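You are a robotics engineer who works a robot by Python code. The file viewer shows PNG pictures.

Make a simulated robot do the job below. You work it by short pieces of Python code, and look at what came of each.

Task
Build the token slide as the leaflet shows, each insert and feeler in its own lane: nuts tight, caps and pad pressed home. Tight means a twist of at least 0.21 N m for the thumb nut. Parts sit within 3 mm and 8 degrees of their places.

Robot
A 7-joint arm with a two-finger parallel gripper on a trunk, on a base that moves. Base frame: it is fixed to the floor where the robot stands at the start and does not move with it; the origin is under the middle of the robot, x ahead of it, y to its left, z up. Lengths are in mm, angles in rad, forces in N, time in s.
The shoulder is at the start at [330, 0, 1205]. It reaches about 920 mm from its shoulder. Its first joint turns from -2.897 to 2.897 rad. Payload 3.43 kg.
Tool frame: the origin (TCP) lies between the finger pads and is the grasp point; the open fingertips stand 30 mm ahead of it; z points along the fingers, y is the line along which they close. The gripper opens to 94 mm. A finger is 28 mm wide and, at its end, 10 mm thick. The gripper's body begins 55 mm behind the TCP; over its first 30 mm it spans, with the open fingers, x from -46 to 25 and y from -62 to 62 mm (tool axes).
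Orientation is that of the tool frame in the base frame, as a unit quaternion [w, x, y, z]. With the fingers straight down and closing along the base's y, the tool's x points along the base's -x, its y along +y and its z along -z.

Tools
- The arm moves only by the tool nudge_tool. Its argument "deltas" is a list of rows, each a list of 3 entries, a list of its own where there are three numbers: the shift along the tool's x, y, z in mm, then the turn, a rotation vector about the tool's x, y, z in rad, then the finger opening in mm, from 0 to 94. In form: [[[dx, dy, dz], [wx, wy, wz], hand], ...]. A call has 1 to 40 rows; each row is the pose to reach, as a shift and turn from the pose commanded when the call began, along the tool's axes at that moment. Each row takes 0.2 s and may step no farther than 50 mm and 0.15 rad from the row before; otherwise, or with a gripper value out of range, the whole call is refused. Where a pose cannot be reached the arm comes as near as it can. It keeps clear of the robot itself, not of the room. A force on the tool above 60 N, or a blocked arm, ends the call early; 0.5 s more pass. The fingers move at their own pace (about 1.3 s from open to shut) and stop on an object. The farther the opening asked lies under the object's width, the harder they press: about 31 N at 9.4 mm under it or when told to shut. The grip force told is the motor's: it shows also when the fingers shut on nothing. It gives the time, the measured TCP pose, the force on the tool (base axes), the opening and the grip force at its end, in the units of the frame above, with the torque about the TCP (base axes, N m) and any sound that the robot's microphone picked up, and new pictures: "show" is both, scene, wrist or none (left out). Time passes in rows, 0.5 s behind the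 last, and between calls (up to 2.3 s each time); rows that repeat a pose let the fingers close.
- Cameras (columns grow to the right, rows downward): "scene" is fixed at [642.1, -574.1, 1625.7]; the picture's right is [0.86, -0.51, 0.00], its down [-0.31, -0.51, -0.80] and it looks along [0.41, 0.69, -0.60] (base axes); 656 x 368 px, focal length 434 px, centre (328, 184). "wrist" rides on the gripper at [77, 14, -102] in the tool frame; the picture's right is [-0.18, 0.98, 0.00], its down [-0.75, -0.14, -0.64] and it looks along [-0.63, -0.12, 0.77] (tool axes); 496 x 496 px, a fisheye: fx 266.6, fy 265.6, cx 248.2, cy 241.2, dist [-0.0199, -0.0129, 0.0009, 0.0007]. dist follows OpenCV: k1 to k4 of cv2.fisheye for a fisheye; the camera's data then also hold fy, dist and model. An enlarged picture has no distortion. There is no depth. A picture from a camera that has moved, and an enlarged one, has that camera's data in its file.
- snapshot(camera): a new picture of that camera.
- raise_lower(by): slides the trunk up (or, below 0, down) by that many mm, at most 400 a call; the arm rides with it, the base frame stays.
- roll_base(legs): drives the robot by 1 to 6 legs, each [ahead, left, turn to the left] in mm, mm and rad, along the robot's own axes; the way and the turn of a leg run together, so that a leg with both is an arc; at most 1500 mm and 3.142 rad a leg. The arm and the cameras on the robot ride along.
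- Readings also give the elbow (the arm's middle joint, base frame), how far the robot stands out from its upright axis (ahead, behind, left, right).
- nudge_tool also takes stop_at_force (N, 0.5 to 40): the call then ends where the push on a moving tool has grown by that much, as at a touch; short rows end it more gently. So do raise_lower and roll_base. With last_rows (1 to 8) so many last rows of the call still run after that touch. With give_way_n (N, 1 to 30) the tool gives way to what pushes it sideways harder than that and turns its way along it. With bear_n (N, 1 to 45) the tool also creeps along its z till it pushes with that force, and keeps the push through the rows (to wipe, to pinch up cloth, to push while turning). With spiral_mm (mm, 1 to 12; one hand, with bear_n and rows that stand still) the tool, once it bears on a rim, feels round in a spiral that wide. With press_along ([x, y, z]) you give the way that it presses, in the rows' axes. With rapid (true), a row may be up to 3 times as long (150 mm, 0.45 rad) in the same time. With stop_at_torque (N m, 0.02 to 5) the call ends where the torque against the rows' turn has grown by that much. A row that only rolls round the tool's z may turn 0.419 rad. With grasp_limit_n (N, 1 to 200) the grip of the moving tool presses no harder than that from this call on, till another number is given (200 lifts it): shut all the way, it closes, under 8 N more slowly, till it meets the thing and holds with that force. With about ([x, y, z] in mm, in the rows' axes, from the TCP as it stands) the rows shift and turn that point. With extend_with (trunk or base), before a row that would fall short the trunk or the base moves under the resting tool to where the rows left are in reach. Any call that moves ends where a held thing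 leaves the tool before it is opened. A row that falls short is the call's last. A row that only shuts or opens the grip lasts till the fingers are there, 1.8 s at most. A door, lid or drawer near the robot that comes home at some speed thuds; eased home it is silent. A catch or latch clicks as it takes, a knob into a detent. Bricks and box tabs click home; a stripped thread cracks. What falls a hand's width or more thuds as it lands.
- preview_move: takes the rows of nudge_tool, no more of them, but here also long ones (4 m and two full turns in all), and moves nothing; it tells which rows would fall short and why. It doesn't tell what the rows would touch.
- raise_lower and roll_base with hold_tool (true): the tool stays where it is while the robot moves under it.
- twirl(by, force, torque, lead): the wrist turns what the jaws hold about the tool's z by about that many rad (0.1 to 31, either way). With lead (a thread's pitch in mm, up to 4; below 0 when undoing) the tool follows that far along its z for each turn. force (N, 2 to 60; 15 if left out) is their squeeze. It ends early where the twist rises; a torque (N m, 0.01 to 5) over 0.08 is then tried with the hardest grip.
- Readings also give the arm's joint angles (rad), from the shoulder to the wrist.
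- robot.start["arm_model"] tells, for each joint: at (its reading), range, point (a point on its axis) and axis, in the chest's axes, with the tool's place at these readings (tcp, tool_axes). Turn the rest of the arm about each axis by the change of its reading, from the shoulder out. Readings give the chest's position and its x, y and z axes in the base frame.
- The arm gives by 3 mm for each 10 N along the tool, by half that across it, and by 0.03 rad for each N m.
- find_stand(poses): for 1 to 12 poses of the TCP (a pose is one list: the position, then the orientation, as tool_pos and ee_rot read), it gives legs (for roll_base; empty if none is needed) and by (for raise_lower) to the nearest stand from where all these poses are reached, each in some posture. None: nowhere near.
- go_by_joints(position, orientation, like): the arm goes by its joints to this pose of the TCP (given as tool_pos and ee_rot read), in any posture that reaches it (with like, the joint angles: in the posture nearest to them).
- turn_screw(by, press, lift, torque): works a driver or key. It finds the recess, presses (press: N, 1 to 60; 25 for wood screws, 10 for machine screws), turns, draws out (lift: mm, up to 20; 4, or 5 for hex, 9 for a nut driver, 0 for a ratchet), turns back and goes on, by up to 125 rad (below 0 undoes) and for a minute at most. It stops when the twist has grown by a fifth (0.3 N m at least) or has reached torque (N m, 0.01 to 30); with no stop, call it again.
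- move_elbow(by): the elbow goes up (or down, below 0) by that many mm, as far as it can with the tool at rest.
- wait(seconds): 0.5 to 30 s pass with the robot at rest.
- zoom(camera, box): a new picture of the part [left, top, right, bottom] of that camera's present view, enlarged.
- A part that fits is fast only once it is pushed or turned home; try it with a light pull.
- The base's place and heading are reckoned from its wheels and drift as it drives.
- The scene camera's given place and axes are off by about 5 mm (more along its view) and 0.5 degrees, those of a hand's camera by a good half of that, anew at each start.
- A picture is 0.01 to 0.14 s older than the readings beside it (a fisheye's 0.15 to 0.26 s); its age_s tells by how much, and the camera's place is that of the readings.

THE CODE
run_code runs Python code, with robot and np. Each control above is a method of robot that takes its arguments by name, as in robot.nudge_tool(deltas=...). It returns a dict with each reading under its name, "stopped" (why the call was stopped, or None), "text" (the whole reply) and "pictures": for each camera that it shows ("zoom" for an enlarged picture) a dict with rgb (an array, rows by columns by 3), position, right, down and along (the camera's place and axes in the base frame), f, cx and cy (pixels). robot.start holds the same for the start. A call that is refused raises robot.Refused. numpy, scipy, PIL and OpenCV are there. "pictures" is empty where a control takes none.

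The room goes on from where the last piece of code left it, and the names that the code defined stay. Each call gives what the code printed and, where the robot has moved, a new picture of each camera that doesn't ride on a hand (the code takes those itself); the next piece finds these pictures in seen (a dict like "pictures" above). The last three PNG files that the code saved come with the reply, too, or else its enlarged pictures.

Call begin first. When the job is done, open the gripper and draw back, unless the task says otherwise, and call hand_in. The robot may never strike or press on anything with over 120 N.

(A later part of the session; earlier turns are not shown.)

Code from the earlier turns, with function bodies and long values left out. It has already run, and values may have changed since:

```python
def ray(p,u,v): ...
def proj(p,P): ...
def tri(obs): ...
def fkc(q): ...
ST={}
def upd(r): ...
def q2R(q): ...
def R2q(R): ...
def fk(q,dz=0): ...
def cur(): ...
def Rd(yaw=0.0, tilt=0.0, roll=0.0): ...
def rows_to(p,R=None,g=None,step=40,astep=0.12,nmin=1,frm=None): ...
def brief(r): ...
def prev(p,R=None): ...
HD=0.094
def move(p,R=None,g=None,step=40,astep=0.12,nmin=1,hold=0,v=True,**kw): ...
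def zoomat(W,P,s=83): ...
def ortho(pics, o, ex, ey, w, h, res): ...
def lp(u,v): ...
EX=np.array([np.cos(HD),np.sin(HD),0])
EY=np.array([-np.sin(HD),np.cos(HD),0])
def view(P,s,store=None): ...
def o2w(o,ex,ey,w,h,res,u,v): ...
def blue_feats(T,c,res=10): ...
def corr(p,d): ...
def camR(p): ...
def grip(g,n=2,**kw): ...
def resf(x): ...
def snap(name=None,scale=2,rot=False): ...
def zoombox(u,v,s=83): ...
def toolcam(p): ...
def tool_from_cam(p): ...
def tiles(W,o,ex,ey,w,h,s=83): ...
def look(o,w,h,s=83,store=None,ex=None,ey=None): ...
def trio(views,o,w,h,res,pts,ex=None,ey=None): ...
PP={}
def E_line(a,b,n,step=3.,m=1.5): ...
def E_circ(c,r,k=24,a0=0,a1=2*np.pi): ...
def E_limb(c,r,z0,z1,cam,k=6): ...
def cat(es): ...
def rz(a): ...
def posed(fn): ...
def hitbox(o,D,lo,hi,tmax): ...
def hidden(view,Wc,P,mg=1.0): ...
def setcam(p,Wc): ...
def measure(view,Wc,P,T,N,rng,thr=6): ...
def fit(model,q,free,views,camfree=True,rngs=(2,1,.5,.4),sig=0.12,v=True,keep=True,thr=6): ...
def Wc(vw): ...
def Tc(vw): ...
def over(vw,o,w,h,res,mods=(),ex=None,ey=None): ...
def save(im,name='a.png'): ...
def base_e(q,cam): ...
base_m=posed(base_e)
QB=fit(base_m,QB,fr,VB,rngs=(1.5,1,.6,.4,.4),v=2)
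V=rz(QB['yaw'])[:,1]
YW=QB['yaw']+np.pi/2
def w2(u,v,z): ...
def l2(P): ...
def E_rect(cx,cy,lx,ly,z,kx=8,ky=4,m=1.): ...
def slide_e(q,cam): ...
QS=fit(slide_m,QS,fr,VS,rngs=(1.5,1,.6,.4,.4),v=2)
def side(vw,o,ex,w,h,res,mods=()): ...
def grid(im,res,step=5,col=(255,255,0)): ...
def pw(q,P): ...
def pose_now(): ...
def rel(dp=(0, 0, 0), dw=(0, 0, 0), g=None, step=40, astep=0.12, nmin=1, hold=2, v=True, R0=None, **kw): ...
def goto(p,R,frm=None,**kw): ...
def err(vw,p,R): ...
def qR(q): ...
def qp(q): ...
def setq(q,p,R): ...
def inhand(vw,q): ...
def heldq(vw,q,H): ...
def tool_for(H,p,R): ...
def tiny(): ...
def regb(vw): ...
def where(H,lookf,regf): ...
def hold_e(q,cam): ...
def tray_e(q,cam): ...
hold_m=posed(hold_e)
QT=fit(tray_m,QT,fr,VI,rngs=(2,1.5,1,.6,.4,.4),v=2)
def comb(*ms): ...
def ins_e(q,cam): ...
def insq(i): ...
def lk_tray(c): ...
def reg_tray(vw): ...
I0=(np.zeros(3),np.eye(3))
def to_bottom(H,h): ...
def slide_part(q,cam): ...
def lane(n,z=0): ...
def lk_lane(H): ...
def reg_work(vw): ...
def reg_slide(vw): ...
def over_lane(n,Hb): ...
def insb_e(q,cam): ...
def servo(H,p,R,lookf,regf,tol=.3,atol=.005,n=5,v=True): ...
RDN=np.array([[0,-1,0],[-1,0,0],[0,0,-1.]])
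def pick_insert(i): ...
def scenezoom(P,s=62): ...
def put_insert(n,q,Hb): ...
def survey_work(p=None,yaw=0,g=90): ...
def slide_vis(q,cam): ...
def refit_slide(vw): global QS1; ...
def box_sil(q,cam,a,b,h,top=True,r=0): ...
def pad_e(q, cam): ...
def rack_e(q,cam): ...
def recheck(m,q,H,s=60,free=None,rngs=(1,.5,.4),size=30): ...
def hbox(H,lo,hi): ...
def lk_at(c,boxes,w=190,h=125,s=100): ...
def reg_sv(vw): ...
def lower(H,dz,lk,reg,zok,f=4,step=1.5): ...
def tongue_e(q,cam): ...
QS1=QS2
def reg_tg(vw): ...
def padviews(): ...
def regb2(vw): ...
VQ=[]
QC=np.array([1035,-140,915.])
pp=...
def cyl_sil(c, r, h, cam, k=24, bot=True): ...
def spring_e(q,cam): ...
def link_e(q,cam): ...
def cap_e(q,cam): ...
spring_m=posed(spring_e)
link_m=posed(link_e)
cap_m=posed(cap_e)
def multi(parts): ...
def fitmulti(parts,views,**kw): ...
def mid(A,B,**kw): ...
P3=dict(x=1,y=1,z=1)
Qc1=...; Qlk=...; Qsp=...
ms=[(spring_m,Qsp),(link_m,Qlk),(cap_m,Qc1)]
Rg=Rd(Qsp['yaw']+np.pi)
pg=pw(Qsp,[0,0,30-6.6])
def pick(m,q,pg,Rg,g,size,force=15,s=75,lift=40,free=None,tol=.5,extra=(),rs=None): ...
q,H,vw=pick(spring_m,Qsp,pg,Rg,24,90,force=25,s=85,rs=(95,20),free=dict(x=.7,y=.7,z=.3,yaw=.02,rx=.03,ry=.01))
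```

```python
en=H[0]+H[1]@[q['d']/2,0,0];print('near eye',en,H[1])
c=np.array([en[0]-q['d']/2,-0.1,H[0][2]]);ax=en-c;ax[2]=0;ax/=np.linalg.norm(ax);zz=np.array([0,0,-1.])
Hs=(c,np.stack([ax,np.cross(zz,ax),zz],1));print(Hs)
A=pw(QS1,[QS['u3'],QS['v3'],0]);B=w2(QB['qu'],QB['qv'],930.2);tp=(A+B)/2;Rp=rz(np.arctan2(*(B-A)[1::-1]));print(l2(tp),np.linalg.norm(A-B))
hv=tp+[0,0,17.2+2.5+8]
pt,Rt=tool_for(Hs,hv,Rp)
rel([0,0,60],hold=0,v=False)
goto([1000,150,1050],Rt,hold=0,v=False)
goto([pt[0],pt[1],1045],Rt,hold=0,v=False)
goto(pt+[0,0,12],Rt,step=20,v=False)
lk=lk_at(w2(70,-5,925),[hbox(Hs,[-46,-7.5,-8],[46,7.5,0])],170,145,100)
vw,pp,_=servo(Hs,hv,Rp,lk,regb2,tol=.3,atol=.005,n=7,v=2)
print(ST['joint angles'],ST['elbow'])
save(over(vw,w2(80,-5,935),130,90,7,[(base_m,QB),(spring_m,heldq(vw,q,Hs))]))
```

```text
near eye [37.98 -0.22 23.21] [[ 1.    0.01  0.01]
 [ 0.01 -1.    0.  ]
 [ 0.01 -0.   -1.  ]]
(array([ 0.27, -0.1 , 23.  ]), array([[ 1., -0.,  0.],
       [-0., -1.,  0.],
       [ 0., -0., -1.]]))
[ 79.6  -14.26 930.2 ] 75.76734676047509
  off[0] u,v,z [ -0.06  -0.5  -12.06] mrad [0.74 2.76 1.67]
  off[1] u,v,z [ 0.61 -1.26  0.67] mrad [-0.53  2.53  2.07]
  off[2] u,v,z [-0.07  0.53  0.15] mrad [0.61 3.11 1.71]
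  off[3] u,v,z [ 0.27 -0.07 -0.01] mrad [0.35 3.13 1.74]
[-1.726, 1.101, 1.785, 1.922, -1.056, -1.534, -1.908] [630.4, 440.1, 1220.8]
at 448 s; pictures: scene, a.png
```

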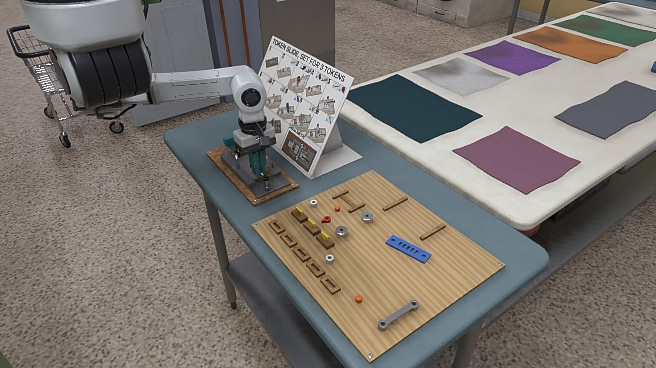

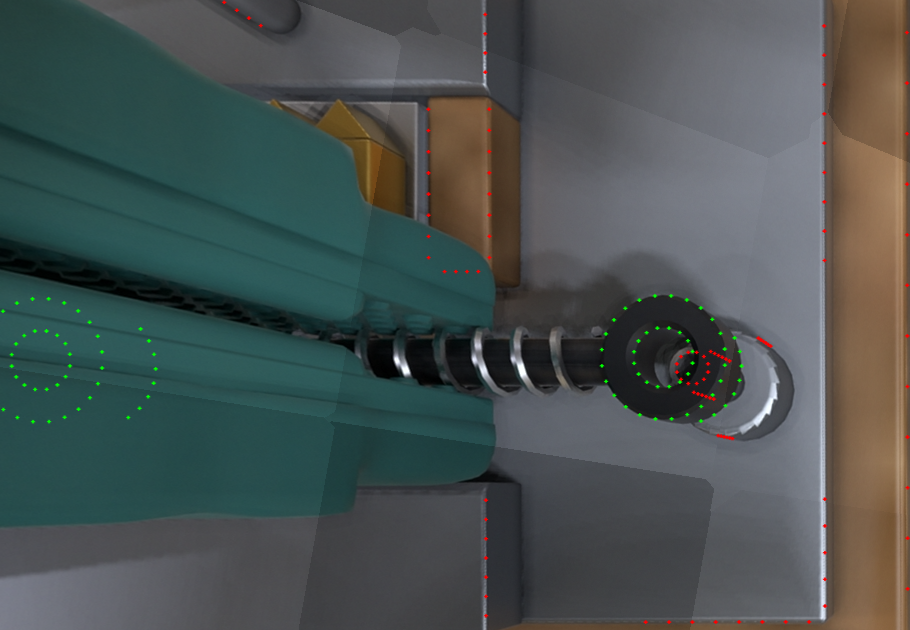

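```python
ok,vw=lower(Hs,22,lk,regb2,938.2,f=4,step=1.2)
if ok:
    grip(13,2);rel([0,0,35],step=8,hold=2,v=False)
    vw=survey_work(w2(70,0,1020),0.3)
    qq=fit(spring_m,setq(q,tp+[0,0,8],Rp),dict(x=.7,y=.7,z=1,yaw=.02,ry=.03),[vw],camfree=False);print(l2(qp(qq)))
save(over(vw,w2(80,5,938),130,90,7))
```

```text
t=452.3 p=[960.0, 334.0, 962.1] q=[0.001, 0.74, -0.673, 0.001] F=[0.2, 0.0, 0.9] T=[-0.01, -0.01, -0.03] gap=6.9 gf=26.8 stop=stopped in row 19: the force on the tool changed by as much as was asked; the commanded pose now lies on the row's line, as far along as the tool got j=[-1.728, 1.08, 1.817, 1.887, -1.028, -1.497, -1.892]
  part at [ 78.94 -14.32 938.35] want z 938.2
n=275 med=0.083 in=0.74 | 
n=94 med=0.028 in=0.88 | x=958.89(0.04) y=332.53(0.06) z=938.84(0.1) yaw=-1.4718(0.002) ry=-0.0006(0.007)
[ 79.09 -14.43 938.84]
at 458 s; pictures: scene, a.png
```

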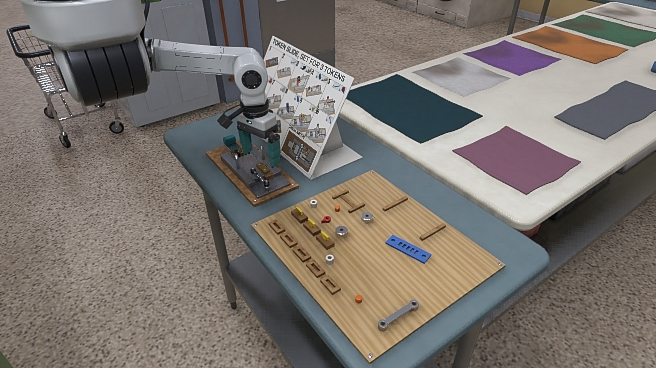

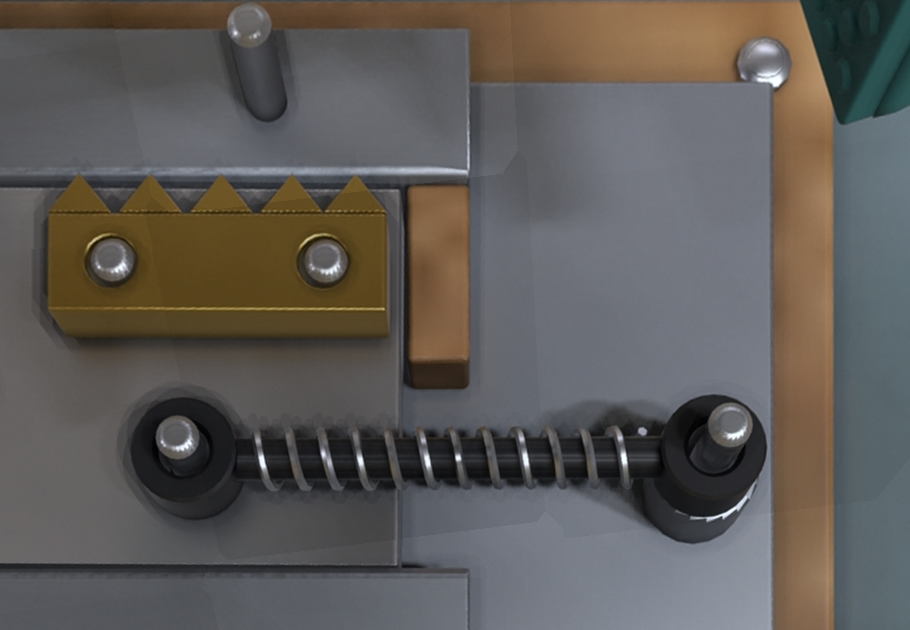

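```python
VN=[];NC=np.array([1080,115,915.])
goto([1050,200,1050],Rd(HD),g=94,hold=0,v=False)
for p,yaw in [([1075,115,1020],0),([1140,110,1030],0),([1075,90,1015],1.2),([1075,120,1015],-1.3),([1075,110,1025],-2.9)]:
    goto(p,Rd(HD+yaw),hold=3,v=False);print(ST['elbow'],len(look(NC,170,130,75,VN)['T']))
ims=[ortho(c['T'],NC,-EY,-EX,170,140,3) for c in VN];ims.append(ims[0]*0)
save(np.vstack([np.hstack(ims[i:i+3]) for i in range(0,6,3)]))
```

```text
[873.8, 385.7, 1273.1] 12
[904.2, 358.5, 1280.3] 12
[867.1, 359.0, 1222.6] 15
[886.4, 390.1, 1315.6] 9
[904.6, 381.5, 1352.8] 12
at 473 s; pictures: scene, a.png
```

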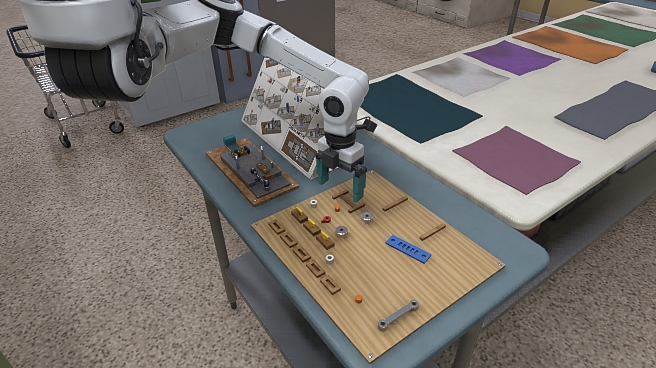

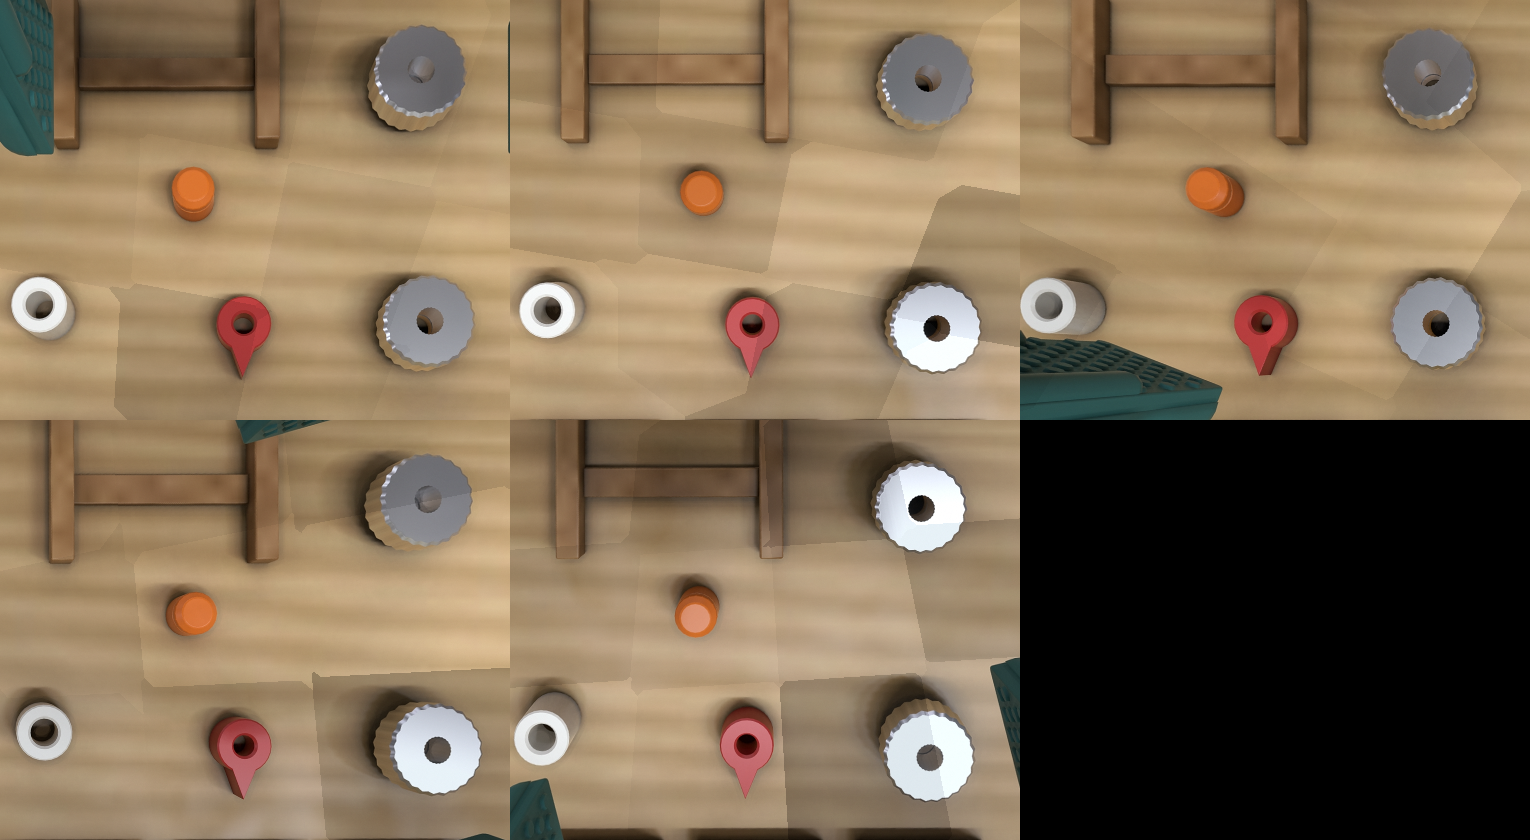

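```python
pp=dict(pw={0:(243,323),1:(242,323),2:(241,321),3:(244,325),4:(236,324)},tip={0:(241,378),1:(241,377),2:(240,375),3:(243,378),4:(235,378)},
cap={0:(193,188),1:(192,192),2:(187,188),3:(195,192),4:(186,197)},sp={0:(39,304),1:(37,310),2:(28,305),3:(44,312),4:(31,318)},
n1={0:(430,320),1:(427,328),2:(416,323),3:(437,329),4:(420,337)},n2={0:(421,68),1:(418,78),2:(407,72),3:(428,78),4:(411,88)})
for k,v in pp.items():
    PP[k],e=trio(VN,NC,170,140,3,v);print(k,PP[k],e)
def ring_e(q,cam):
    ph=np.arctan2(cam[1],cam[0]);e=[E_circ([0,0,0],q['ro'],24),E_circ([0,0,0],q['ri'],16)]
    if q.get('foot',1):e.append(E_circ([0,0,-q['h']],q['ro'],10,ph-1.1,ph+1.1))
    return e
def pawl_e(q,cam):
    # nose along -y
    e=[E_circ([0,0,0],q['ro'],22,-np.pi/2+.6,1.5*np.pi-.6),E_circ([0,0,0],q['ri'],16)]
    ph=np.arctan2(cam[1],cam[0])
    if q.get('foot',1): e.append(E_circ([0,0,-q['h']],q['ro'],10,ph-1.1,ph+1.1))
    for s in(-1,1):
        a=np.array([0,-q['n'],0]);b=np.array([s*q['nb'],-9.,0]);t=(b-a)/np.linalg.norm(b-a)
        e.append(E_line(a,b,[s*t[1],-s*t[0],0],8,1.))
    return e
def nut_e(q,cam):
    return [E_circ([0,0,0],q['ri'],28)]
ring_m=posed(ring_e);pawl_m=posed(pawl_e);nut_m=posed(nut_e)
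def at(P,yaw=0,**kw): return dict(x=P[0],y=P[1],z=P[2],yaw=yaw,rx=0,ry=0,**kw)
d=PP['tip']-PP['pw']
Qpw=at(PP['pw'],np.arctan2(d[1],d[0])+np.pi/2,ro=9,ri=3.6,h=9,n=18.3,nb=3.3)
Qc2=dict(Qc1,x=PP['cap'][0],y=PP['cap'][1],z=PP['cap'][2]);Qs2=at(PP['sp'],ro=9,ri=5.4,h=14);Qn1=at(PP['n1'],ri=4.3);Qn2=at(PP['n2'],ri=4.3)
Qpw,Qc2,Qs2,Qn1,Qn2=fitmulti([('p',pawl_m,Qpw,dict(P3,yaw=.03,ro=.4,ri=.4,h=2,n=1,nb=.5)),('c',cap_m,Qc2,dict(P3)),('s',ring_m,Qs2,dict(P3,ro=.4,ri=.4,h=2)),('n',nut_m,Qn1,dict(P3,ri=.4)),('m',nut_m,Qn2,dict(P3,ri=.4))],VN,rngs=(1.5,1,.7,.4,.4),v=2)
ms=[(pawl_m,Qpw),(cap_m,Qc2),(ring_m,Qs2),(nut_m,Qn1),(nut_m,Qn2)]
save(np.vstack([np.hstack([over(VN[i],qp(q_),40,40,9,ms) for q_ in (Qpw,Qs2,Qn1,Qn2)]) for i in(3,4)]))
```

```text
pw [1041.96  115.89  916.12] [0.63, 0.29, 0.72, 0.71, 1.68]
tip [1024.06  114.61  915.91] [0.64, 0.36, 0.72, 0.65, 1.61]
cap [1083.64  136.42  918.67] [0.56, 0.48, 0.74, 0.1, 1.45]
sp [1040.56  182.43  921.24] [0.62, 0.32, 0.69, 0.55, 1.39]
n1 [1046.75   56.73  922.8 ] [0.78, 0.39, 0.49, 0.29, 1.69]
n2 [1126.42   67.22  923.15] [0.77, 0.45, 0.61, 0.17, 1.69]
n=1045 med=0.031 in=0.92 | p_x=1041.76(0.2) p_y=115.87(0.2) p_z=915.96(0.3) p_yaw=-1.4998(0.002) p_ro=8.96(0.02) p_ri=3.43(0.02) p_h=8.08(0.09) p_n=17.89(0.1) p_nb=3.26(0.04) c_x=1083.67(0.2) c_y=136.59(0.2) c_z=920.43(0.3) s_x=1040.53(0.2) s_y=182.55(0.2) s_z=920.88(0.3) s_ro=8.98(0.02) s_ri=4.45(0.02) s_h=13.60(0.08) n_x=1046.67(0.2) n_y=56.78(0.2) n_z=922.52(0.3) n_ri=4.27(0.01) m_x=1126.49(0.2) m_y=67.11(0.2) m_z=922.56(0.3) m_ri=4.29(0.01)
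  cam [ 0.54 -0.18  0.46  0.64  0.12  1.24]
  cam [ 0.24  0.03  0.17  0.04  0.25 -0.16]
  cam [ 0.51  0.02 -0.11 -0.26  0.68 -1.57]
  cam [ 0.23 -0.28  0.14  0.39  0.18  2.66]
  cam [ 1.25  0.29 -0.65 -0.32  1.31  0.6 ]
at 473 s; pictures: a.png
```

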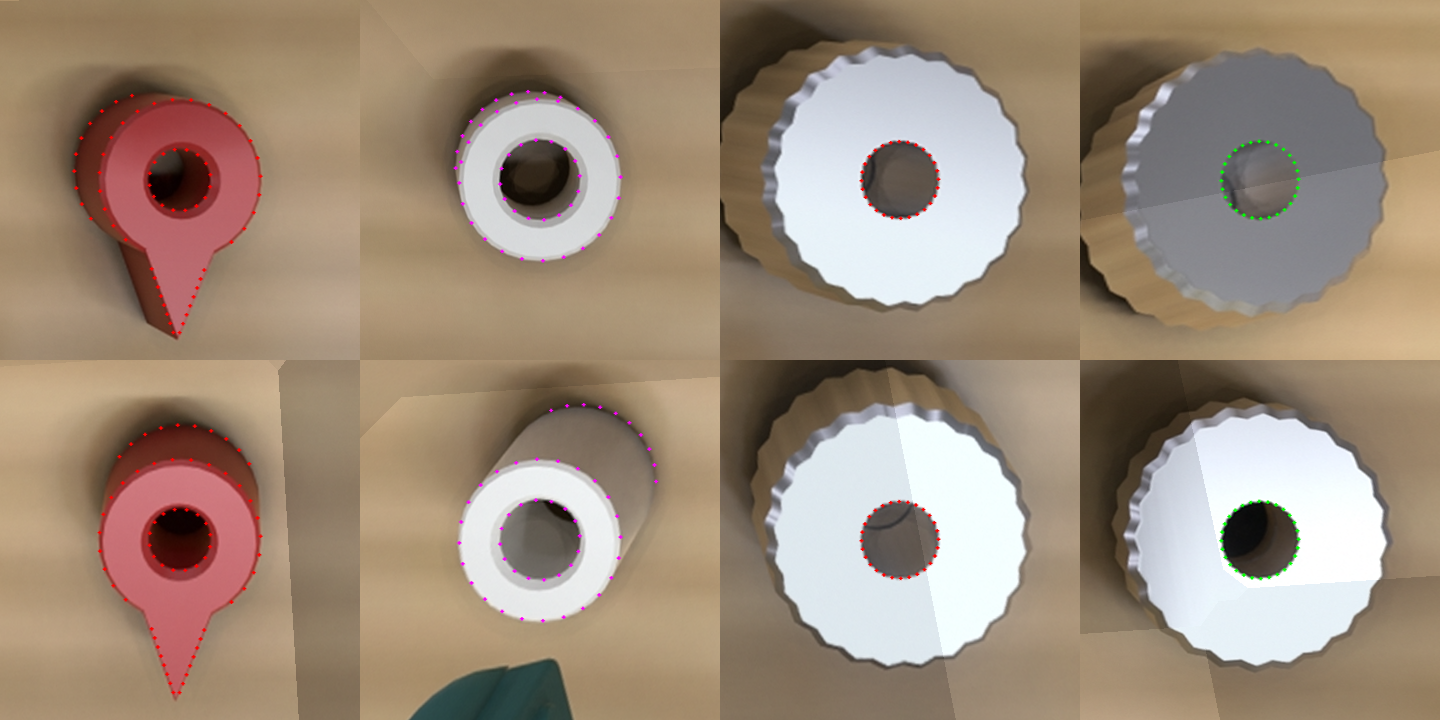

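```python
def hover(H,p,Rp,lk,reg,via=None,tol=.3,atol=.008,n=8,v=1,zt=1050):
    pt,Rt=tool_for(H,p,Rp);p0,R0=pose_now()
    rel([0,0,zt-p0[2]],hold=0,v=False)
    if via is not None: goto([via[0],via[1],zt],Rt,hold=0,v=False)
    goto([pt[0],pt[1],zt],Rt,hold=0,v=False)
    goto(pt+[0,0,10],Rt,step=20,v=False)
    vw,pp,Rq=servo(H,p,Rp,lk,reg,tol=tol,atol=atol,n=n,v=v)
    return vw,np.linalg.norm((pp-p)[:2])
Rg=Rd(Qpw['yaw']+np.pi/2);pg=pw(Qpw,[0,5,30-6.3])
goto([1045,115,1010],Rd(-1.4),g=28,hold=0,v=False)
goto(pg+[0,0,60],Rg,hold=0,v=False)
q,H,vw=pick(pawl_m,Qpw,pg,Rg,28,110,force=15,s=75,extra=[(cap_m,Qc2),(nut_m,Qn1)],rs=40,free=dict(x=.7,y=.7,z=.2,yaw=.05,rx=.005,ry=.005))
i1=over(vw,qp(q),40,50,10,[(pawl_m,q)]);print(H[1])
tp=w2(QB['pu'],QB['pv'],930.5)
lk=lk_at(w2(50,5,930),[hbox(H,[-9,-18,-9],[9,9,0])],190,135,100)
vw,e=hover(H,tp+[0,0,17.8+2.5+8.5],rz(QB['yaw']),lk,regb2,atol=.015)
save(np.hstack([i1,over(vw,w2(52,30,940),70,62.5,8,[(base_m,QB),(pawl_m,heldq(vw,q,H))])]))
```

```text
to go u,v,z [  1.78  -0.31 -14.17] mrad [ 3.2  -1.21  5.93]
  off[0] u,v,z [-0.29  0.03  0.22] mrad [-2.88 -1.08 -0.23]
to go u,v,z [-1.4   0.01 -1.08] mrad [-1.61 -2.41 -0.58]
t=484.2 p=[1047.6, 114.7, 940.3] q=[0.003, -0.037, 0.999, 0.004] F=[-0.04, 0.17, 1.4] T=[0.0, 0.01, 0.0] gap=17.1 gf=14.6 stop=None j=[-1.049, 1.075, 1.833, 1.806, -1.005, -1.454, -0.92]
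F [-0.15, 0.03, 0.48] gap 17.1
n=47 med=0.054 in=0.96 | x=1041.17(0.1) y=113.23(0.05) z=954.9800(0.2) yaw=-1.5032(0.004) rx=0.0030(0.004) ry=0.0057(0.005)
in hand [ 4.5  -0.06 24.8 ] moved [-0.56 -1.4   0.02]
[[ 0. -1. -0.]
 [-1. -0.  0.]
 [-0.  0. -1.]]
  off[3] u,v,z [ 0.24 -0.17 -0.03] mrad [-1.5   3.7   3.01]
at 493 s; pictures: scene, a.png
```

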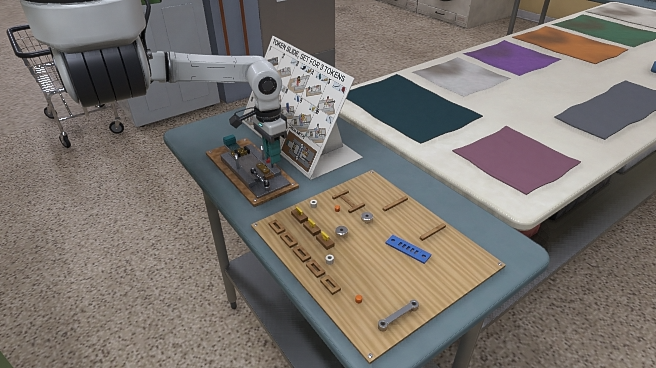

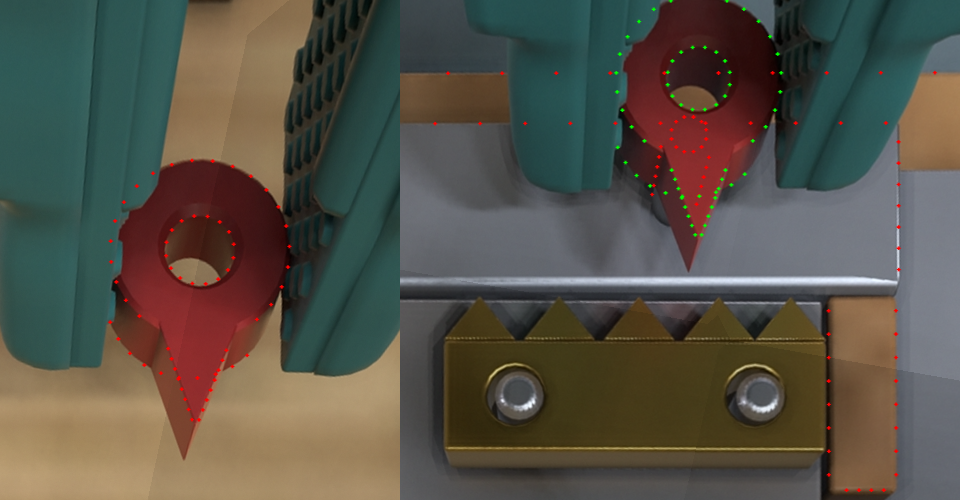

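```python
ok,vw=lower(H,23,lk,regb2,939.0,f=4,step=1.3)
if ok:
    grip(24,2);rel([0,0,30],step=8,hold=2,v=False)
    vw=lk();vw['boxes']=[];regb2(vw)
    Qpw1=fit(pawl_m,setq(dict(q,foot=0),tp+[0,0,8.5],rz(QB['yaw'])),dict(x=.7,y=.7,z=1,yaw=.05),[vw],camfree=False);print(l2(qp(Qpw1)),Qpw1['yaw']-QB['yaw'])
save(over(vw,w2(52,30,939),70,60,9))
```

```text
t=497.4 p=[1015.7, 363.4, 964.5] q=[0.001, -0.048, 0.999, -0.001] F=[-0.3, -0.7, -0.2] T=[0.03, 0.0, 0.0] gap=17.1 gf=14.6 stop=stopped in row 18: the force on the tool changed by as much as was asked; the commanded pose now lies on the row's line, as far along as the tool got j=[-1.552, 1.203, 1.81, 1.674, -1.171, -1.37, -0.291]
  part at [ 51.95  39.45 939.27] want z 939.0
n=50 med=0.057 in=0.90 | x=1010.10(0.2) y=365.06(0.04) z=939.89(0.4) yaw=-1.4659(0.004)
[ 51.58  39.65 939.89] 0.00945544694854239
at 500 s; pictures: scene, a.png
```

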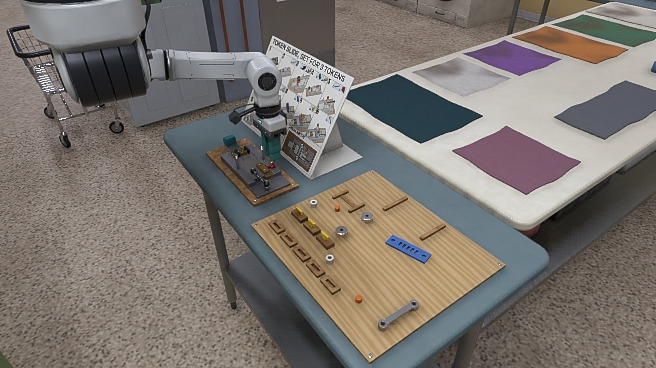

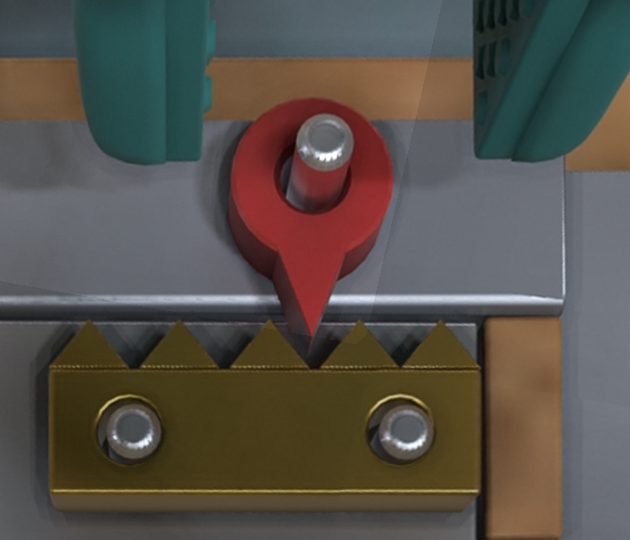

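```python
rel([0,0,50],hold=0,v=False)
Rg=Rd(YW);pg=qp(Qc2)-4*V+[0,0,30-8]
goto([pg[0],pg[1],1030],Rg,g=21,hold=0,v=False)
q,H,vw=pick(cap_m,Qc2,pg,Rg,21,150,force=25,s=85,extra=[(ring_m,Qs2),(nut_m,Qn1),(nut_m,Qn2)],rs=24,free=dict(x=.8,y=.8,z=.1))
i1=over(vw,qp(q),30,40,12,[(cap_m,q)])
H=(H[0],RDN)
tp=w2(QB['pu'],QB['pv'],QB['pz'])
def regp(vw): fit(comb((base_m,QB),(pawl_m,Qpw1)),{},{},[vw],v=0,rngs=(2,1,.5))
lk=lk_at(w2(50,5,930),[hbox(H,[-7,-7,-13],[7,7,0])],190,135,100)
vw,e=hover(H,tp+[0,0,2.5+13],rz(QB['yaw']),lk,regb2,atol=.03)
save(np.hstack([i1,over(vw,w2(52,35,945),60,60,8,[(base_m,QB),(cap_m,heldq(vw,q,H))])]))
```

```text
to go u,v,z [ -0.15   1.81 -19.04] mrad [-0.95 -4.63  5.63]
  off[1] u,v,z [-0.14  0.21  0.35] mrad [ 5.82  2.76 -4.51]
to go u,v,z [-0.69  0.17 -0.46] mrad [ 4.67  3.29 -3.77]
t=508.5 p=[1078.5, 135.5, 942.6] q=[-0.004, -0.05, 0.999, -0.001] F=[-0.14, -0.06, 0.14] T=[-0.02, 0.0, 0.01] gap=13.2 gf=22.8 stop=None j=[-1.033, 1.08, 1.77, 1.693, -1.054, -1.447, -0.829]
F [0.07, 0.3, 1.2] gap 13.2
n=19 med=0.182 in=0.42 | x=1083.87(0.09) y=134.88(0.08) z=961.4131(0.1)
in hand [-5.02 -0.17 22.43] moved [-0.74 -0.93 -0.01]
  off[5] u,v,z [-0.08 -0.27 -0.15] mrad [-4.36  4.26 -4.54]
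at 518 s; pictures: scene, a.png
```

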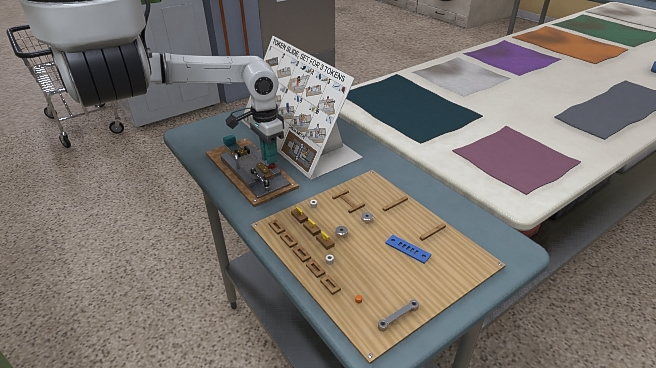

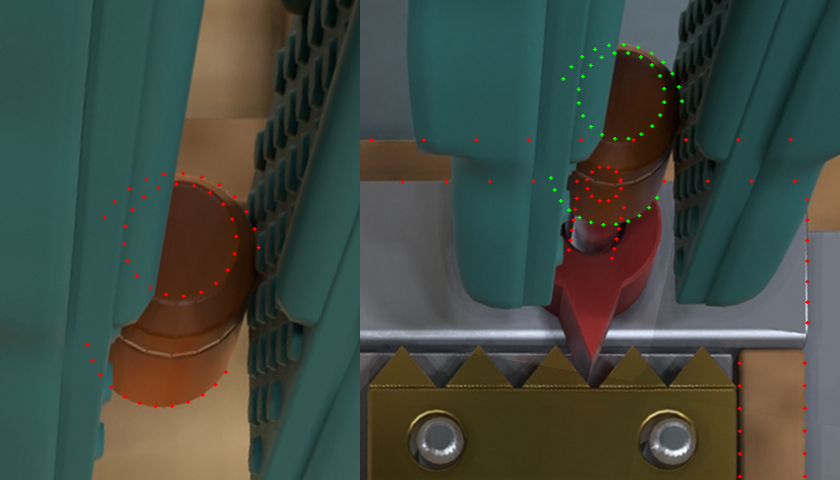

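```python
H=(np.array([-4.75,-0.15,22.43]),RDN)
ok,vw=lower(H,14,lk,regb2,953,f=5,step=1);tiny()
```

```text
t=521.6 p=[1006.6, 363.1, 975.2] q=[0.002, -0.049, 0.999, -0.002] F=[0.3, 0.8, 0.9] T=[0.02, -0.05, 0.02] gap=13.2 gf=22.9 stop=stopped in row 15: the force on the tool changed by as much as was asked; the commanded pose now lies on the row's line, as far along as the tool got j=[-1.583, 1.204, 1.799, 1.723, -1.169, -1.395, -0.302]
  part at [ 52.92  39.66 952.73] want z 953
at 522 s; pictures: scene, t.png
```

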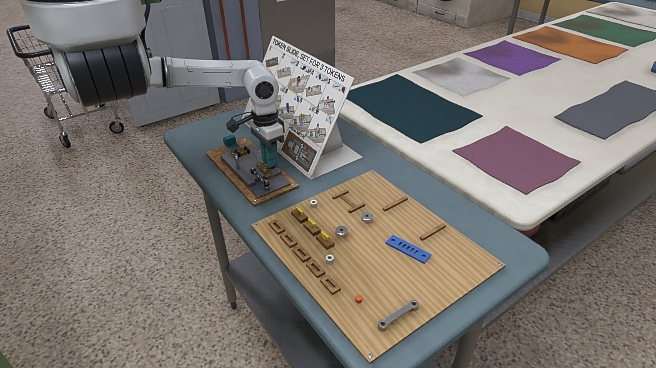

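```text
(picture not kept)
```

```python
tot=0
for d in (2,2,2,2):
    r=rel([0,0,-d],step=1,hold=3,v=False);tot+=d
    vw=lk();regb2(vw);p0,R0=tool_from_cam(Wc(vw));print(tot,r['mean force'],l2(p0+R0@H[0]))
    if r['mean force'][2]>18:break
qq,H2,vw=recheck(cap_m,q,H,50,dict(x=.5,y=.5),size=24)
save(over(vw,qp(qq),40,50,12,[(cap_m,qq)]))
```

```text
2 [-0.77, 1.27, 5.06] [ 52.94  39.67 952.61]
['heard: snap']
4 [-0.87, 0.92, 10.39] [ 52.9   39.85 952.58]
6 [-1.8, 0.45, 15.25] [ 52.9   39.92 952.44]
8 [-3.27, -1.35, 18.83] [ 52.86  40.14 951.7 ]
n=20 med=0.123 in=0.55 | x=1009.76(0.06) y=364.56(0.07)
in hand [-5.32 -0.37 22.43] moved [-0.57 -0.22  0.  ]
at 526 s; pictures: scene, a.png
```

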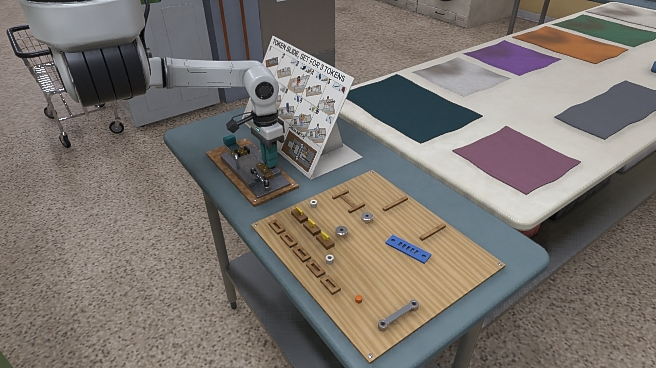

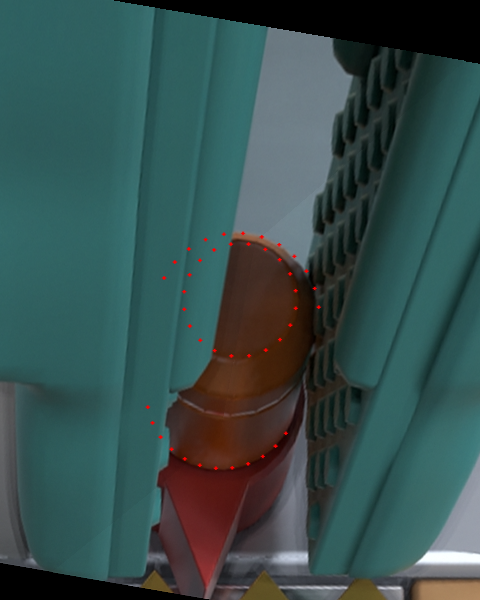

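```python
def pull_release(tot,g):
    r=rel([0,0,tot-1],step=2,hold=3,v=False);print('eased',r['mean force']);up=0
    while r['mean force'][2]>-2.2 and up<4:
        r=rel([0,0,.8],hold=3,v=False);up+=.8;print(' pull',round(up,1),r['mean force'])
    rel([0,0,-1],hold=1,v=False);grip(g,2);rel([0,0,30],step=8,hold=2,v=False)
pull_release(tot,21)
vw=lk();vw['boxes']=[];regb2(vw)
Qk1=fit(cap_m,setq(q,w2(QB['pu'],QB['pv'],952.7),np.eye(3)),dict(x=.7,y=.7,z=1),[vw],camfree=False);print(l2(qp(Qk1)))
Qpw1=fit(pawl_m,Qpw1,dict(x=.5,y=.5,yaw=.05),[vw],camfree=False);print(l2(qp(Qpw1)),Qpw1['yaw']-QB['yaw'])
save(over(vw,w2(52,35,939),60,60,9))
```

```text
eased [-1.56, -0.33, 0.82]
 pull 0.8 [-2.56, -0.2, 0.81]
 pull 1.6 [-0.22, 0.83, -3.27]
n=39 med=0.059 in=0.59 | x=1010.78(0.2) y=364.46(0.05) z=952.82(0.5)
[ 52.25  40.28 952.82]
n=33 med=0.116 in=0.61 | x=1010.01(0.08) y=364.97(0.05) yaw=-1.4626(0.005)
[ 51.66  39.55 939.89] 0.012722824448290426
at 533 s; pictures: scene, a.png
```

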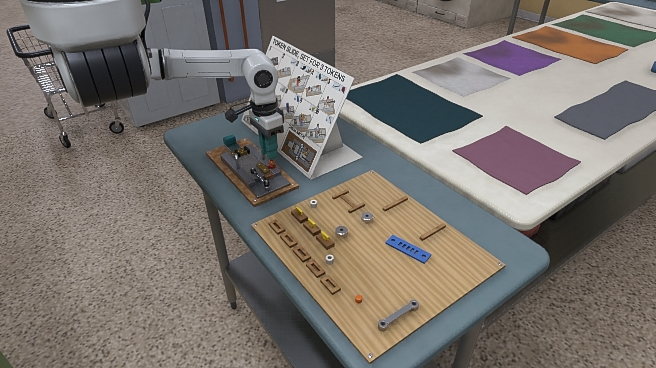

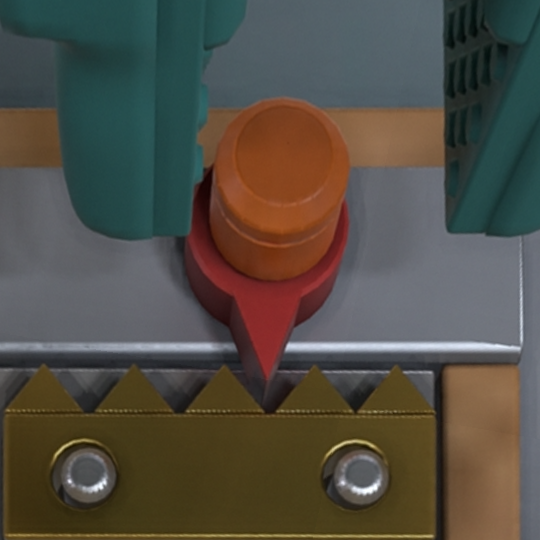

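```python
rel([0,0,50],hold=0,v=False)
Rg=Rd(YW);pg=qp(Qc1)+2*V+[0,0,30-8]
goto([1020,100,1040],Rg,g=22,hold=0,v=False)
goto([pg[0],pg[1],1020],Rg,g=22,hold=0,v=False)
q,H,vw=pick(cap_m,Qc1,pg,Rg,22,170,force=25,s=90,extra=[(link_m,Qlk),(hold_m,QT)],rs=24,free=dict(x=.8,y=.8,z=.1,rx=.03,ry=.03))
i1=over(vw,qp(q),30,40,12,[(cap_m,q)]);print(H[1])
H=(H[0],RDN)
tp=w2(QB['qu'],QB['qv'],QB['qz'])
lk=lk_at(w2(80,-5,925),[hbox(H,[-7,-7,-13],[7,7,0])],170,145,100)
vw,e=hover(H,tp+[0,0,2.5+13],rz(QB['yaw']),lk,regb2,atol=.03,via=(1020,100))
save(np.hstack([i1,over(vw,w2(117,-14,945),60,60,8,[(base_m,QB),(cap_m,heldq(vw,q,H))])]))
```

```text
to go u,v,z [ -1.88   0.55 -14.34] mrad [-3.2   0.29 10.21]
  off[3] u,v,z [-0.84 -0.02 -0.01] mrad [ 0.49  4.91 -2.11]
to go u,v,z [-0.73 -0.06  0.07] mrad [-0.21  1.8  -0.41]
t=544.2 p=[976.4, -125.7, 942.1] q=[-0.001, -0.052, 0.999, -0.004] F=[-0.08, -0.13, -0.07] T=[0.0, 0.0, 0.01] gap=13.1 gf=20.6 stop=None j=[-0.44, 0.901, 1.682, 1.789, -0.883, -1.607, -1.463]
F [-0.35, 0.03, 0.36] gap 13.1
n=23 med=0.024 in=0.91 | x=974.28(0.09) y=-126.76(0.09) z=961.4425(0.1) rx=0.0115(0.01) ry=-0.0139(0.008)
in hand [ 1.16 -0.47 21.92] moved [-0.91 -1.24 -0.01]
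[[-1.   -0.1   0.02]
 [-0.1   1.   -0.02]
 [-0.02 -0.02 -1.  ]]
  off[5] u,v,z [-0.04 -0.28 -0.76] mrad [-0.42 -2.59  3.03]
at 555 s; pictures: scene, a.png
```

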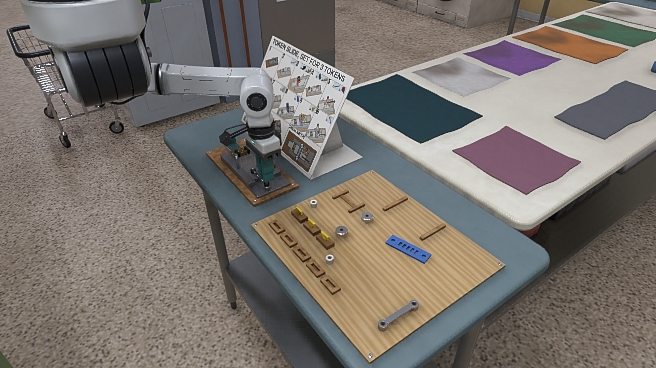

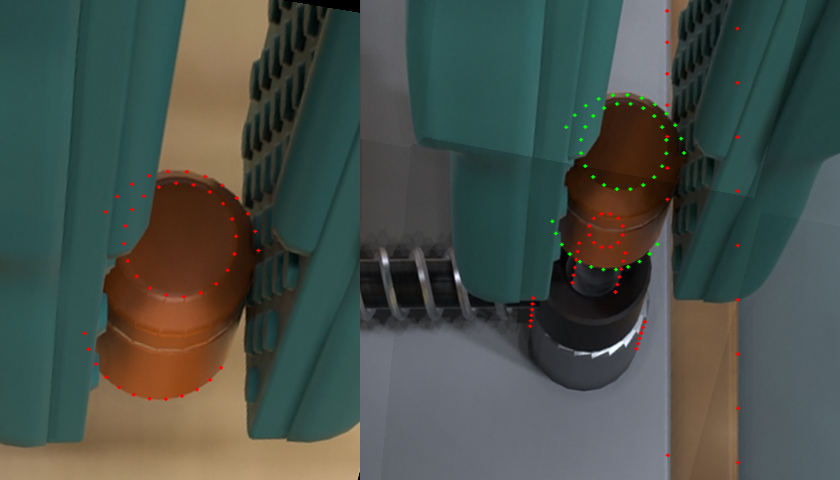

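```python
ok,vw=lower(H,15,lk,regb2,951.8,f=5,step=1)
tot=0
if ok:
    for d in (2,2,2,1):
        r=rel([0,0,-d],step=1,hold=3,v=False);tot+=d
        vw=lk();regb2(vw);p0,R0=tool_from_cam(Wc(vw));print(tot,r['mean force'],l2(p0+R0@H[0]))
        if r['mean force'][2]>16:break
tiny()
```

```text
t=559.0 p=[965.5, 295.4, 973.5] q=[-0.002, -0.047, 0.999, -0.002] F=[0.8, 0.1, 0.2] T=[-0.05, 0.01, -0.01] gap=13.0 gf=20.6 stop=stopped in row 16: the force on the tool changed by as much as was asked; the commanded pose now lies on the row's line, as far along as the tool got j=[-1.623, 1.175, 1.881, 1.951, -1.086, -1.44, -0.501]
  part at [118.16 -13.93 951.49] want z 951.8
2 [1.6, -0.23, 7.49] [117.85 -14.17 951.44]
['heard: snap']
4 [1.33, 0.16, 10.37] [117.85 -14.17 951.38]
6 [1.21, -0.65, 15.92] [117.82 -14.07 951.34]
7 [0.8, -0.23, 17.17] [117.78 -14.22 950.84]
at 563 s; pictures: scene, t.png
```

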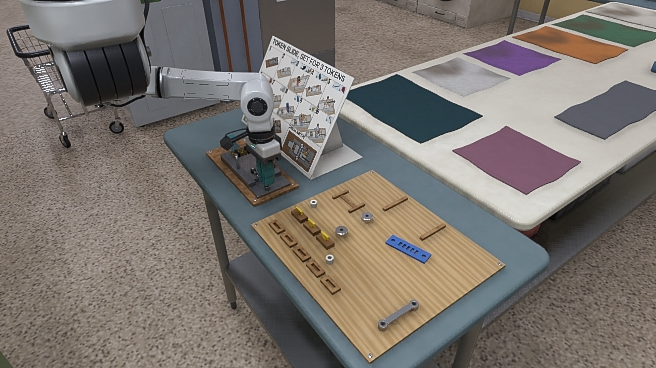

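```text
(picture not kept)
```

```python
pull_release(tot,21)
vw=lk();vw['boxes']=[];regb2(vw)
Qk2=fit(cap_m,setq(q,w2(QB['qu'],QB['qv'],951.6),np.eye(3)),dict(x=.7,y=.7,z=1),[vw],camfree=False);print(l2(qp(Qk2)))
i0=over(vw,w2(112,-14,939),50,50,8)
rel([0,0,40],hold=0,v=False)
Rg=Rd(YW);pg=qp(Qs2)+2*V+[0,0,30-8]
goto([pg[0],pg[1],1030],Rg,g=26,hold=0,v=False)
q,H,vw=pick(ring_m,Qs2,pg,Rg,26,170,force=15,s=90,extra=[(hold_m,QT),(nut_m,Qn1)],rs=26,free=dict(x=.8,y=.8,z=.1,rx=.01,ry=.01))
i1=over(vw,qp(q),30,40,10,[(ring_m,q)])
H=(H[0],RDN)
tp=w2(0,QB['vs'],QB['zs'])
lk=lk_at(w2(0,5,935),[hbox(H,[-9,-9,-14],[9,9,0])],230,135,100)
vw,e=hover(H,tp+[0,0,2.5+14],rz(QB['yaw']),lk,regb2,atol=.03,zt=1060)
save(np.hstack([i0,i1,over(vw,tp,50,50,8,[(base_m,QB),(ring_m,heldq(vw,q,H))])]))
```

```text
eased [2.57, -0.99, 2.0]
 pull 0.8 [2.65, -0.58, 2.68]
 pull 1.6 [2.5, -0.61, -0.04]
 pull 2.4 [2.99, -0.39, -3.13]
n=44 med=0.045 in=0.64 | x=962.95(0.2) y=294.26(0.04) z=952.27(0.4)
[117.57 -14.03 952.27]
to go u,v,z [  0.04   1.34 -14.5 ] mrad [-4.51  0.4   2.67]
  off[1] u,v,z [ 0.1  -0.42  0.22] mrad [-3.73  0.27  2.01]
to go u,v,z [-0.72  0.79 -0.25] mrad [-4.36 -0.08  1.71]
t=578.2 p=[1043.4, 181.1, 943.2] q=[-0.003, -0.047, 0.999, 0.0] F=[-0.07, -0.02, 0.06] T=[-0.02, 0.0, -0.03] gap=16.8 gf=14.0 stop=None j=[-1.229, 1.063, 1.815, 1.798, -1.014, -1.464, -0.744]
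F [-0.21, 0.01, 0.16] gap 16.8
n=31 med=0.097 in=0.84 | x=1039.85(0.07) y=181.91(0.05) z=960.1498(0.1) rx=-0.0014(0.008) ry=-0.0046(0.006)
in hand [ 1.33 -0.   22.28] moved [ 0.02 -0.72  0.04]
  off[5] u,v,z [0.07 0.06 0.41] mrad [ 0.47 -4.03  2.78]
at 587 s; pictures: scene, a.png
```

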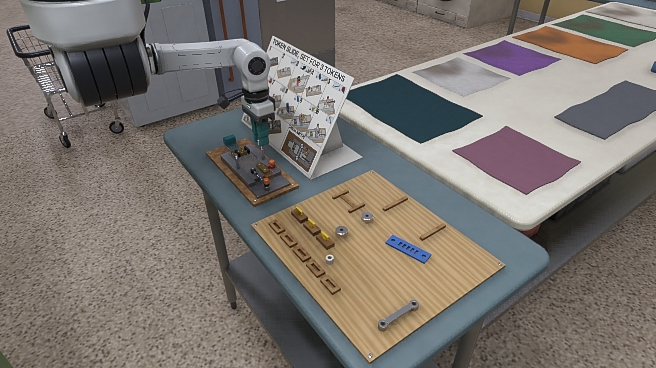

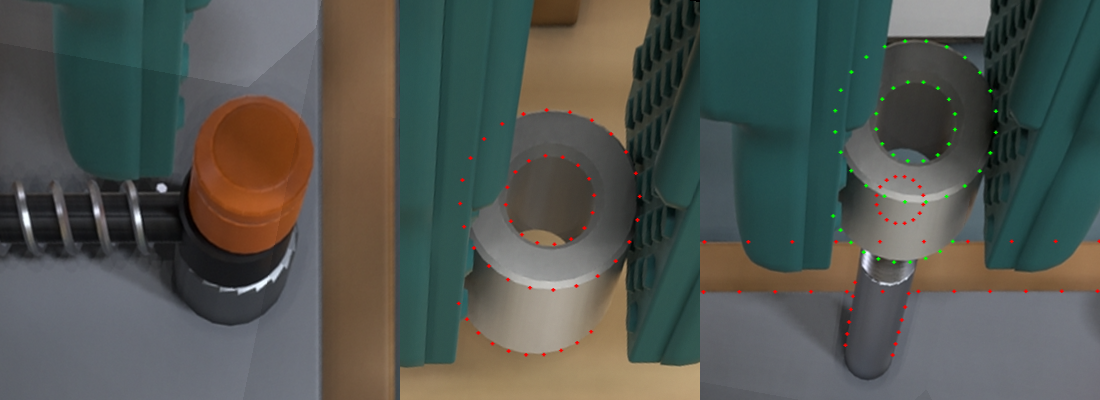

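```python
def slide_down(H,tp,zok,lk,reg,f=5):
    vw=lk();reg(vw);p0,R0=tool_from_cam(Wc(vw));pp=p0+R0@H[0]
    for k in range(4):
        dz=pp[2]-zok+2;d=tp-pp
        r=rel([d[0]*(k>0),d[1]*(k>0),-min(dz,22)],R0=R0,step=1.5 if k==0 or dz<22 else 2.5,hold=0,stop_at_force=f,v=False)
        vw=lk();reg(vw);p0,R0=tool_from_cam(Wc(vw));pp=p0+R0@H[0];print('  at',l2(pp),'F',r['contact_force'])
        if r['stopped'] or pp[2]<zok+.7: break
    return pp[2]<zok+1,vw
ok,vw=slide_down(H,tp,944.5,lk,regb2)
if ok:
    grip(25,2);rel([0,0,62],step=12,hold=2,v=False)
    vw=lk();vw['boxes']=[];regb2(vw)
    qq=fit(ring_m,setq(dict(q),w2(0,QB['vs'],944.5),np.eye(3)),dict(x=.7,y=.7,z=1),[vw],camfree=False);print(l2(qp(qq)))
save(over(vw,w2(10,35,944),90,60,6))
```

```text
at [  0.37  39.69 975.03] F [1.1, 0.8, 1.0]
  at [  0.42  39.88 953.  ] F [0.9, 1.4, 0.7]
t=594.6 p=[1008.2, 416.4, 967.1] q=[-0.002, -0.046, 0.999, 0.002] F=[0.8, 0.5, 1.1] T=[0.03, -0.02, 0.01] gap=17.0 gf=13.8 stop=stopped in row 8: the force on the tool changed by as much as was asked; the commanded pose now lies on the row's line, as far along as the tool got j=[-1.607, 1.182, 1.756, 1.581, -1.169, -1.391, -0.127]
  at [  0.33  39.69 944.04] F [0.8, 0.5, 1.1]
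n=45 med=0.041 in=0.78 | x=1005.17(0.2) y=416.06(0.04) z=944.64(0.5)
[  0.34  39.61 944.64]
at 597 s; pictures: scene, a.png
```

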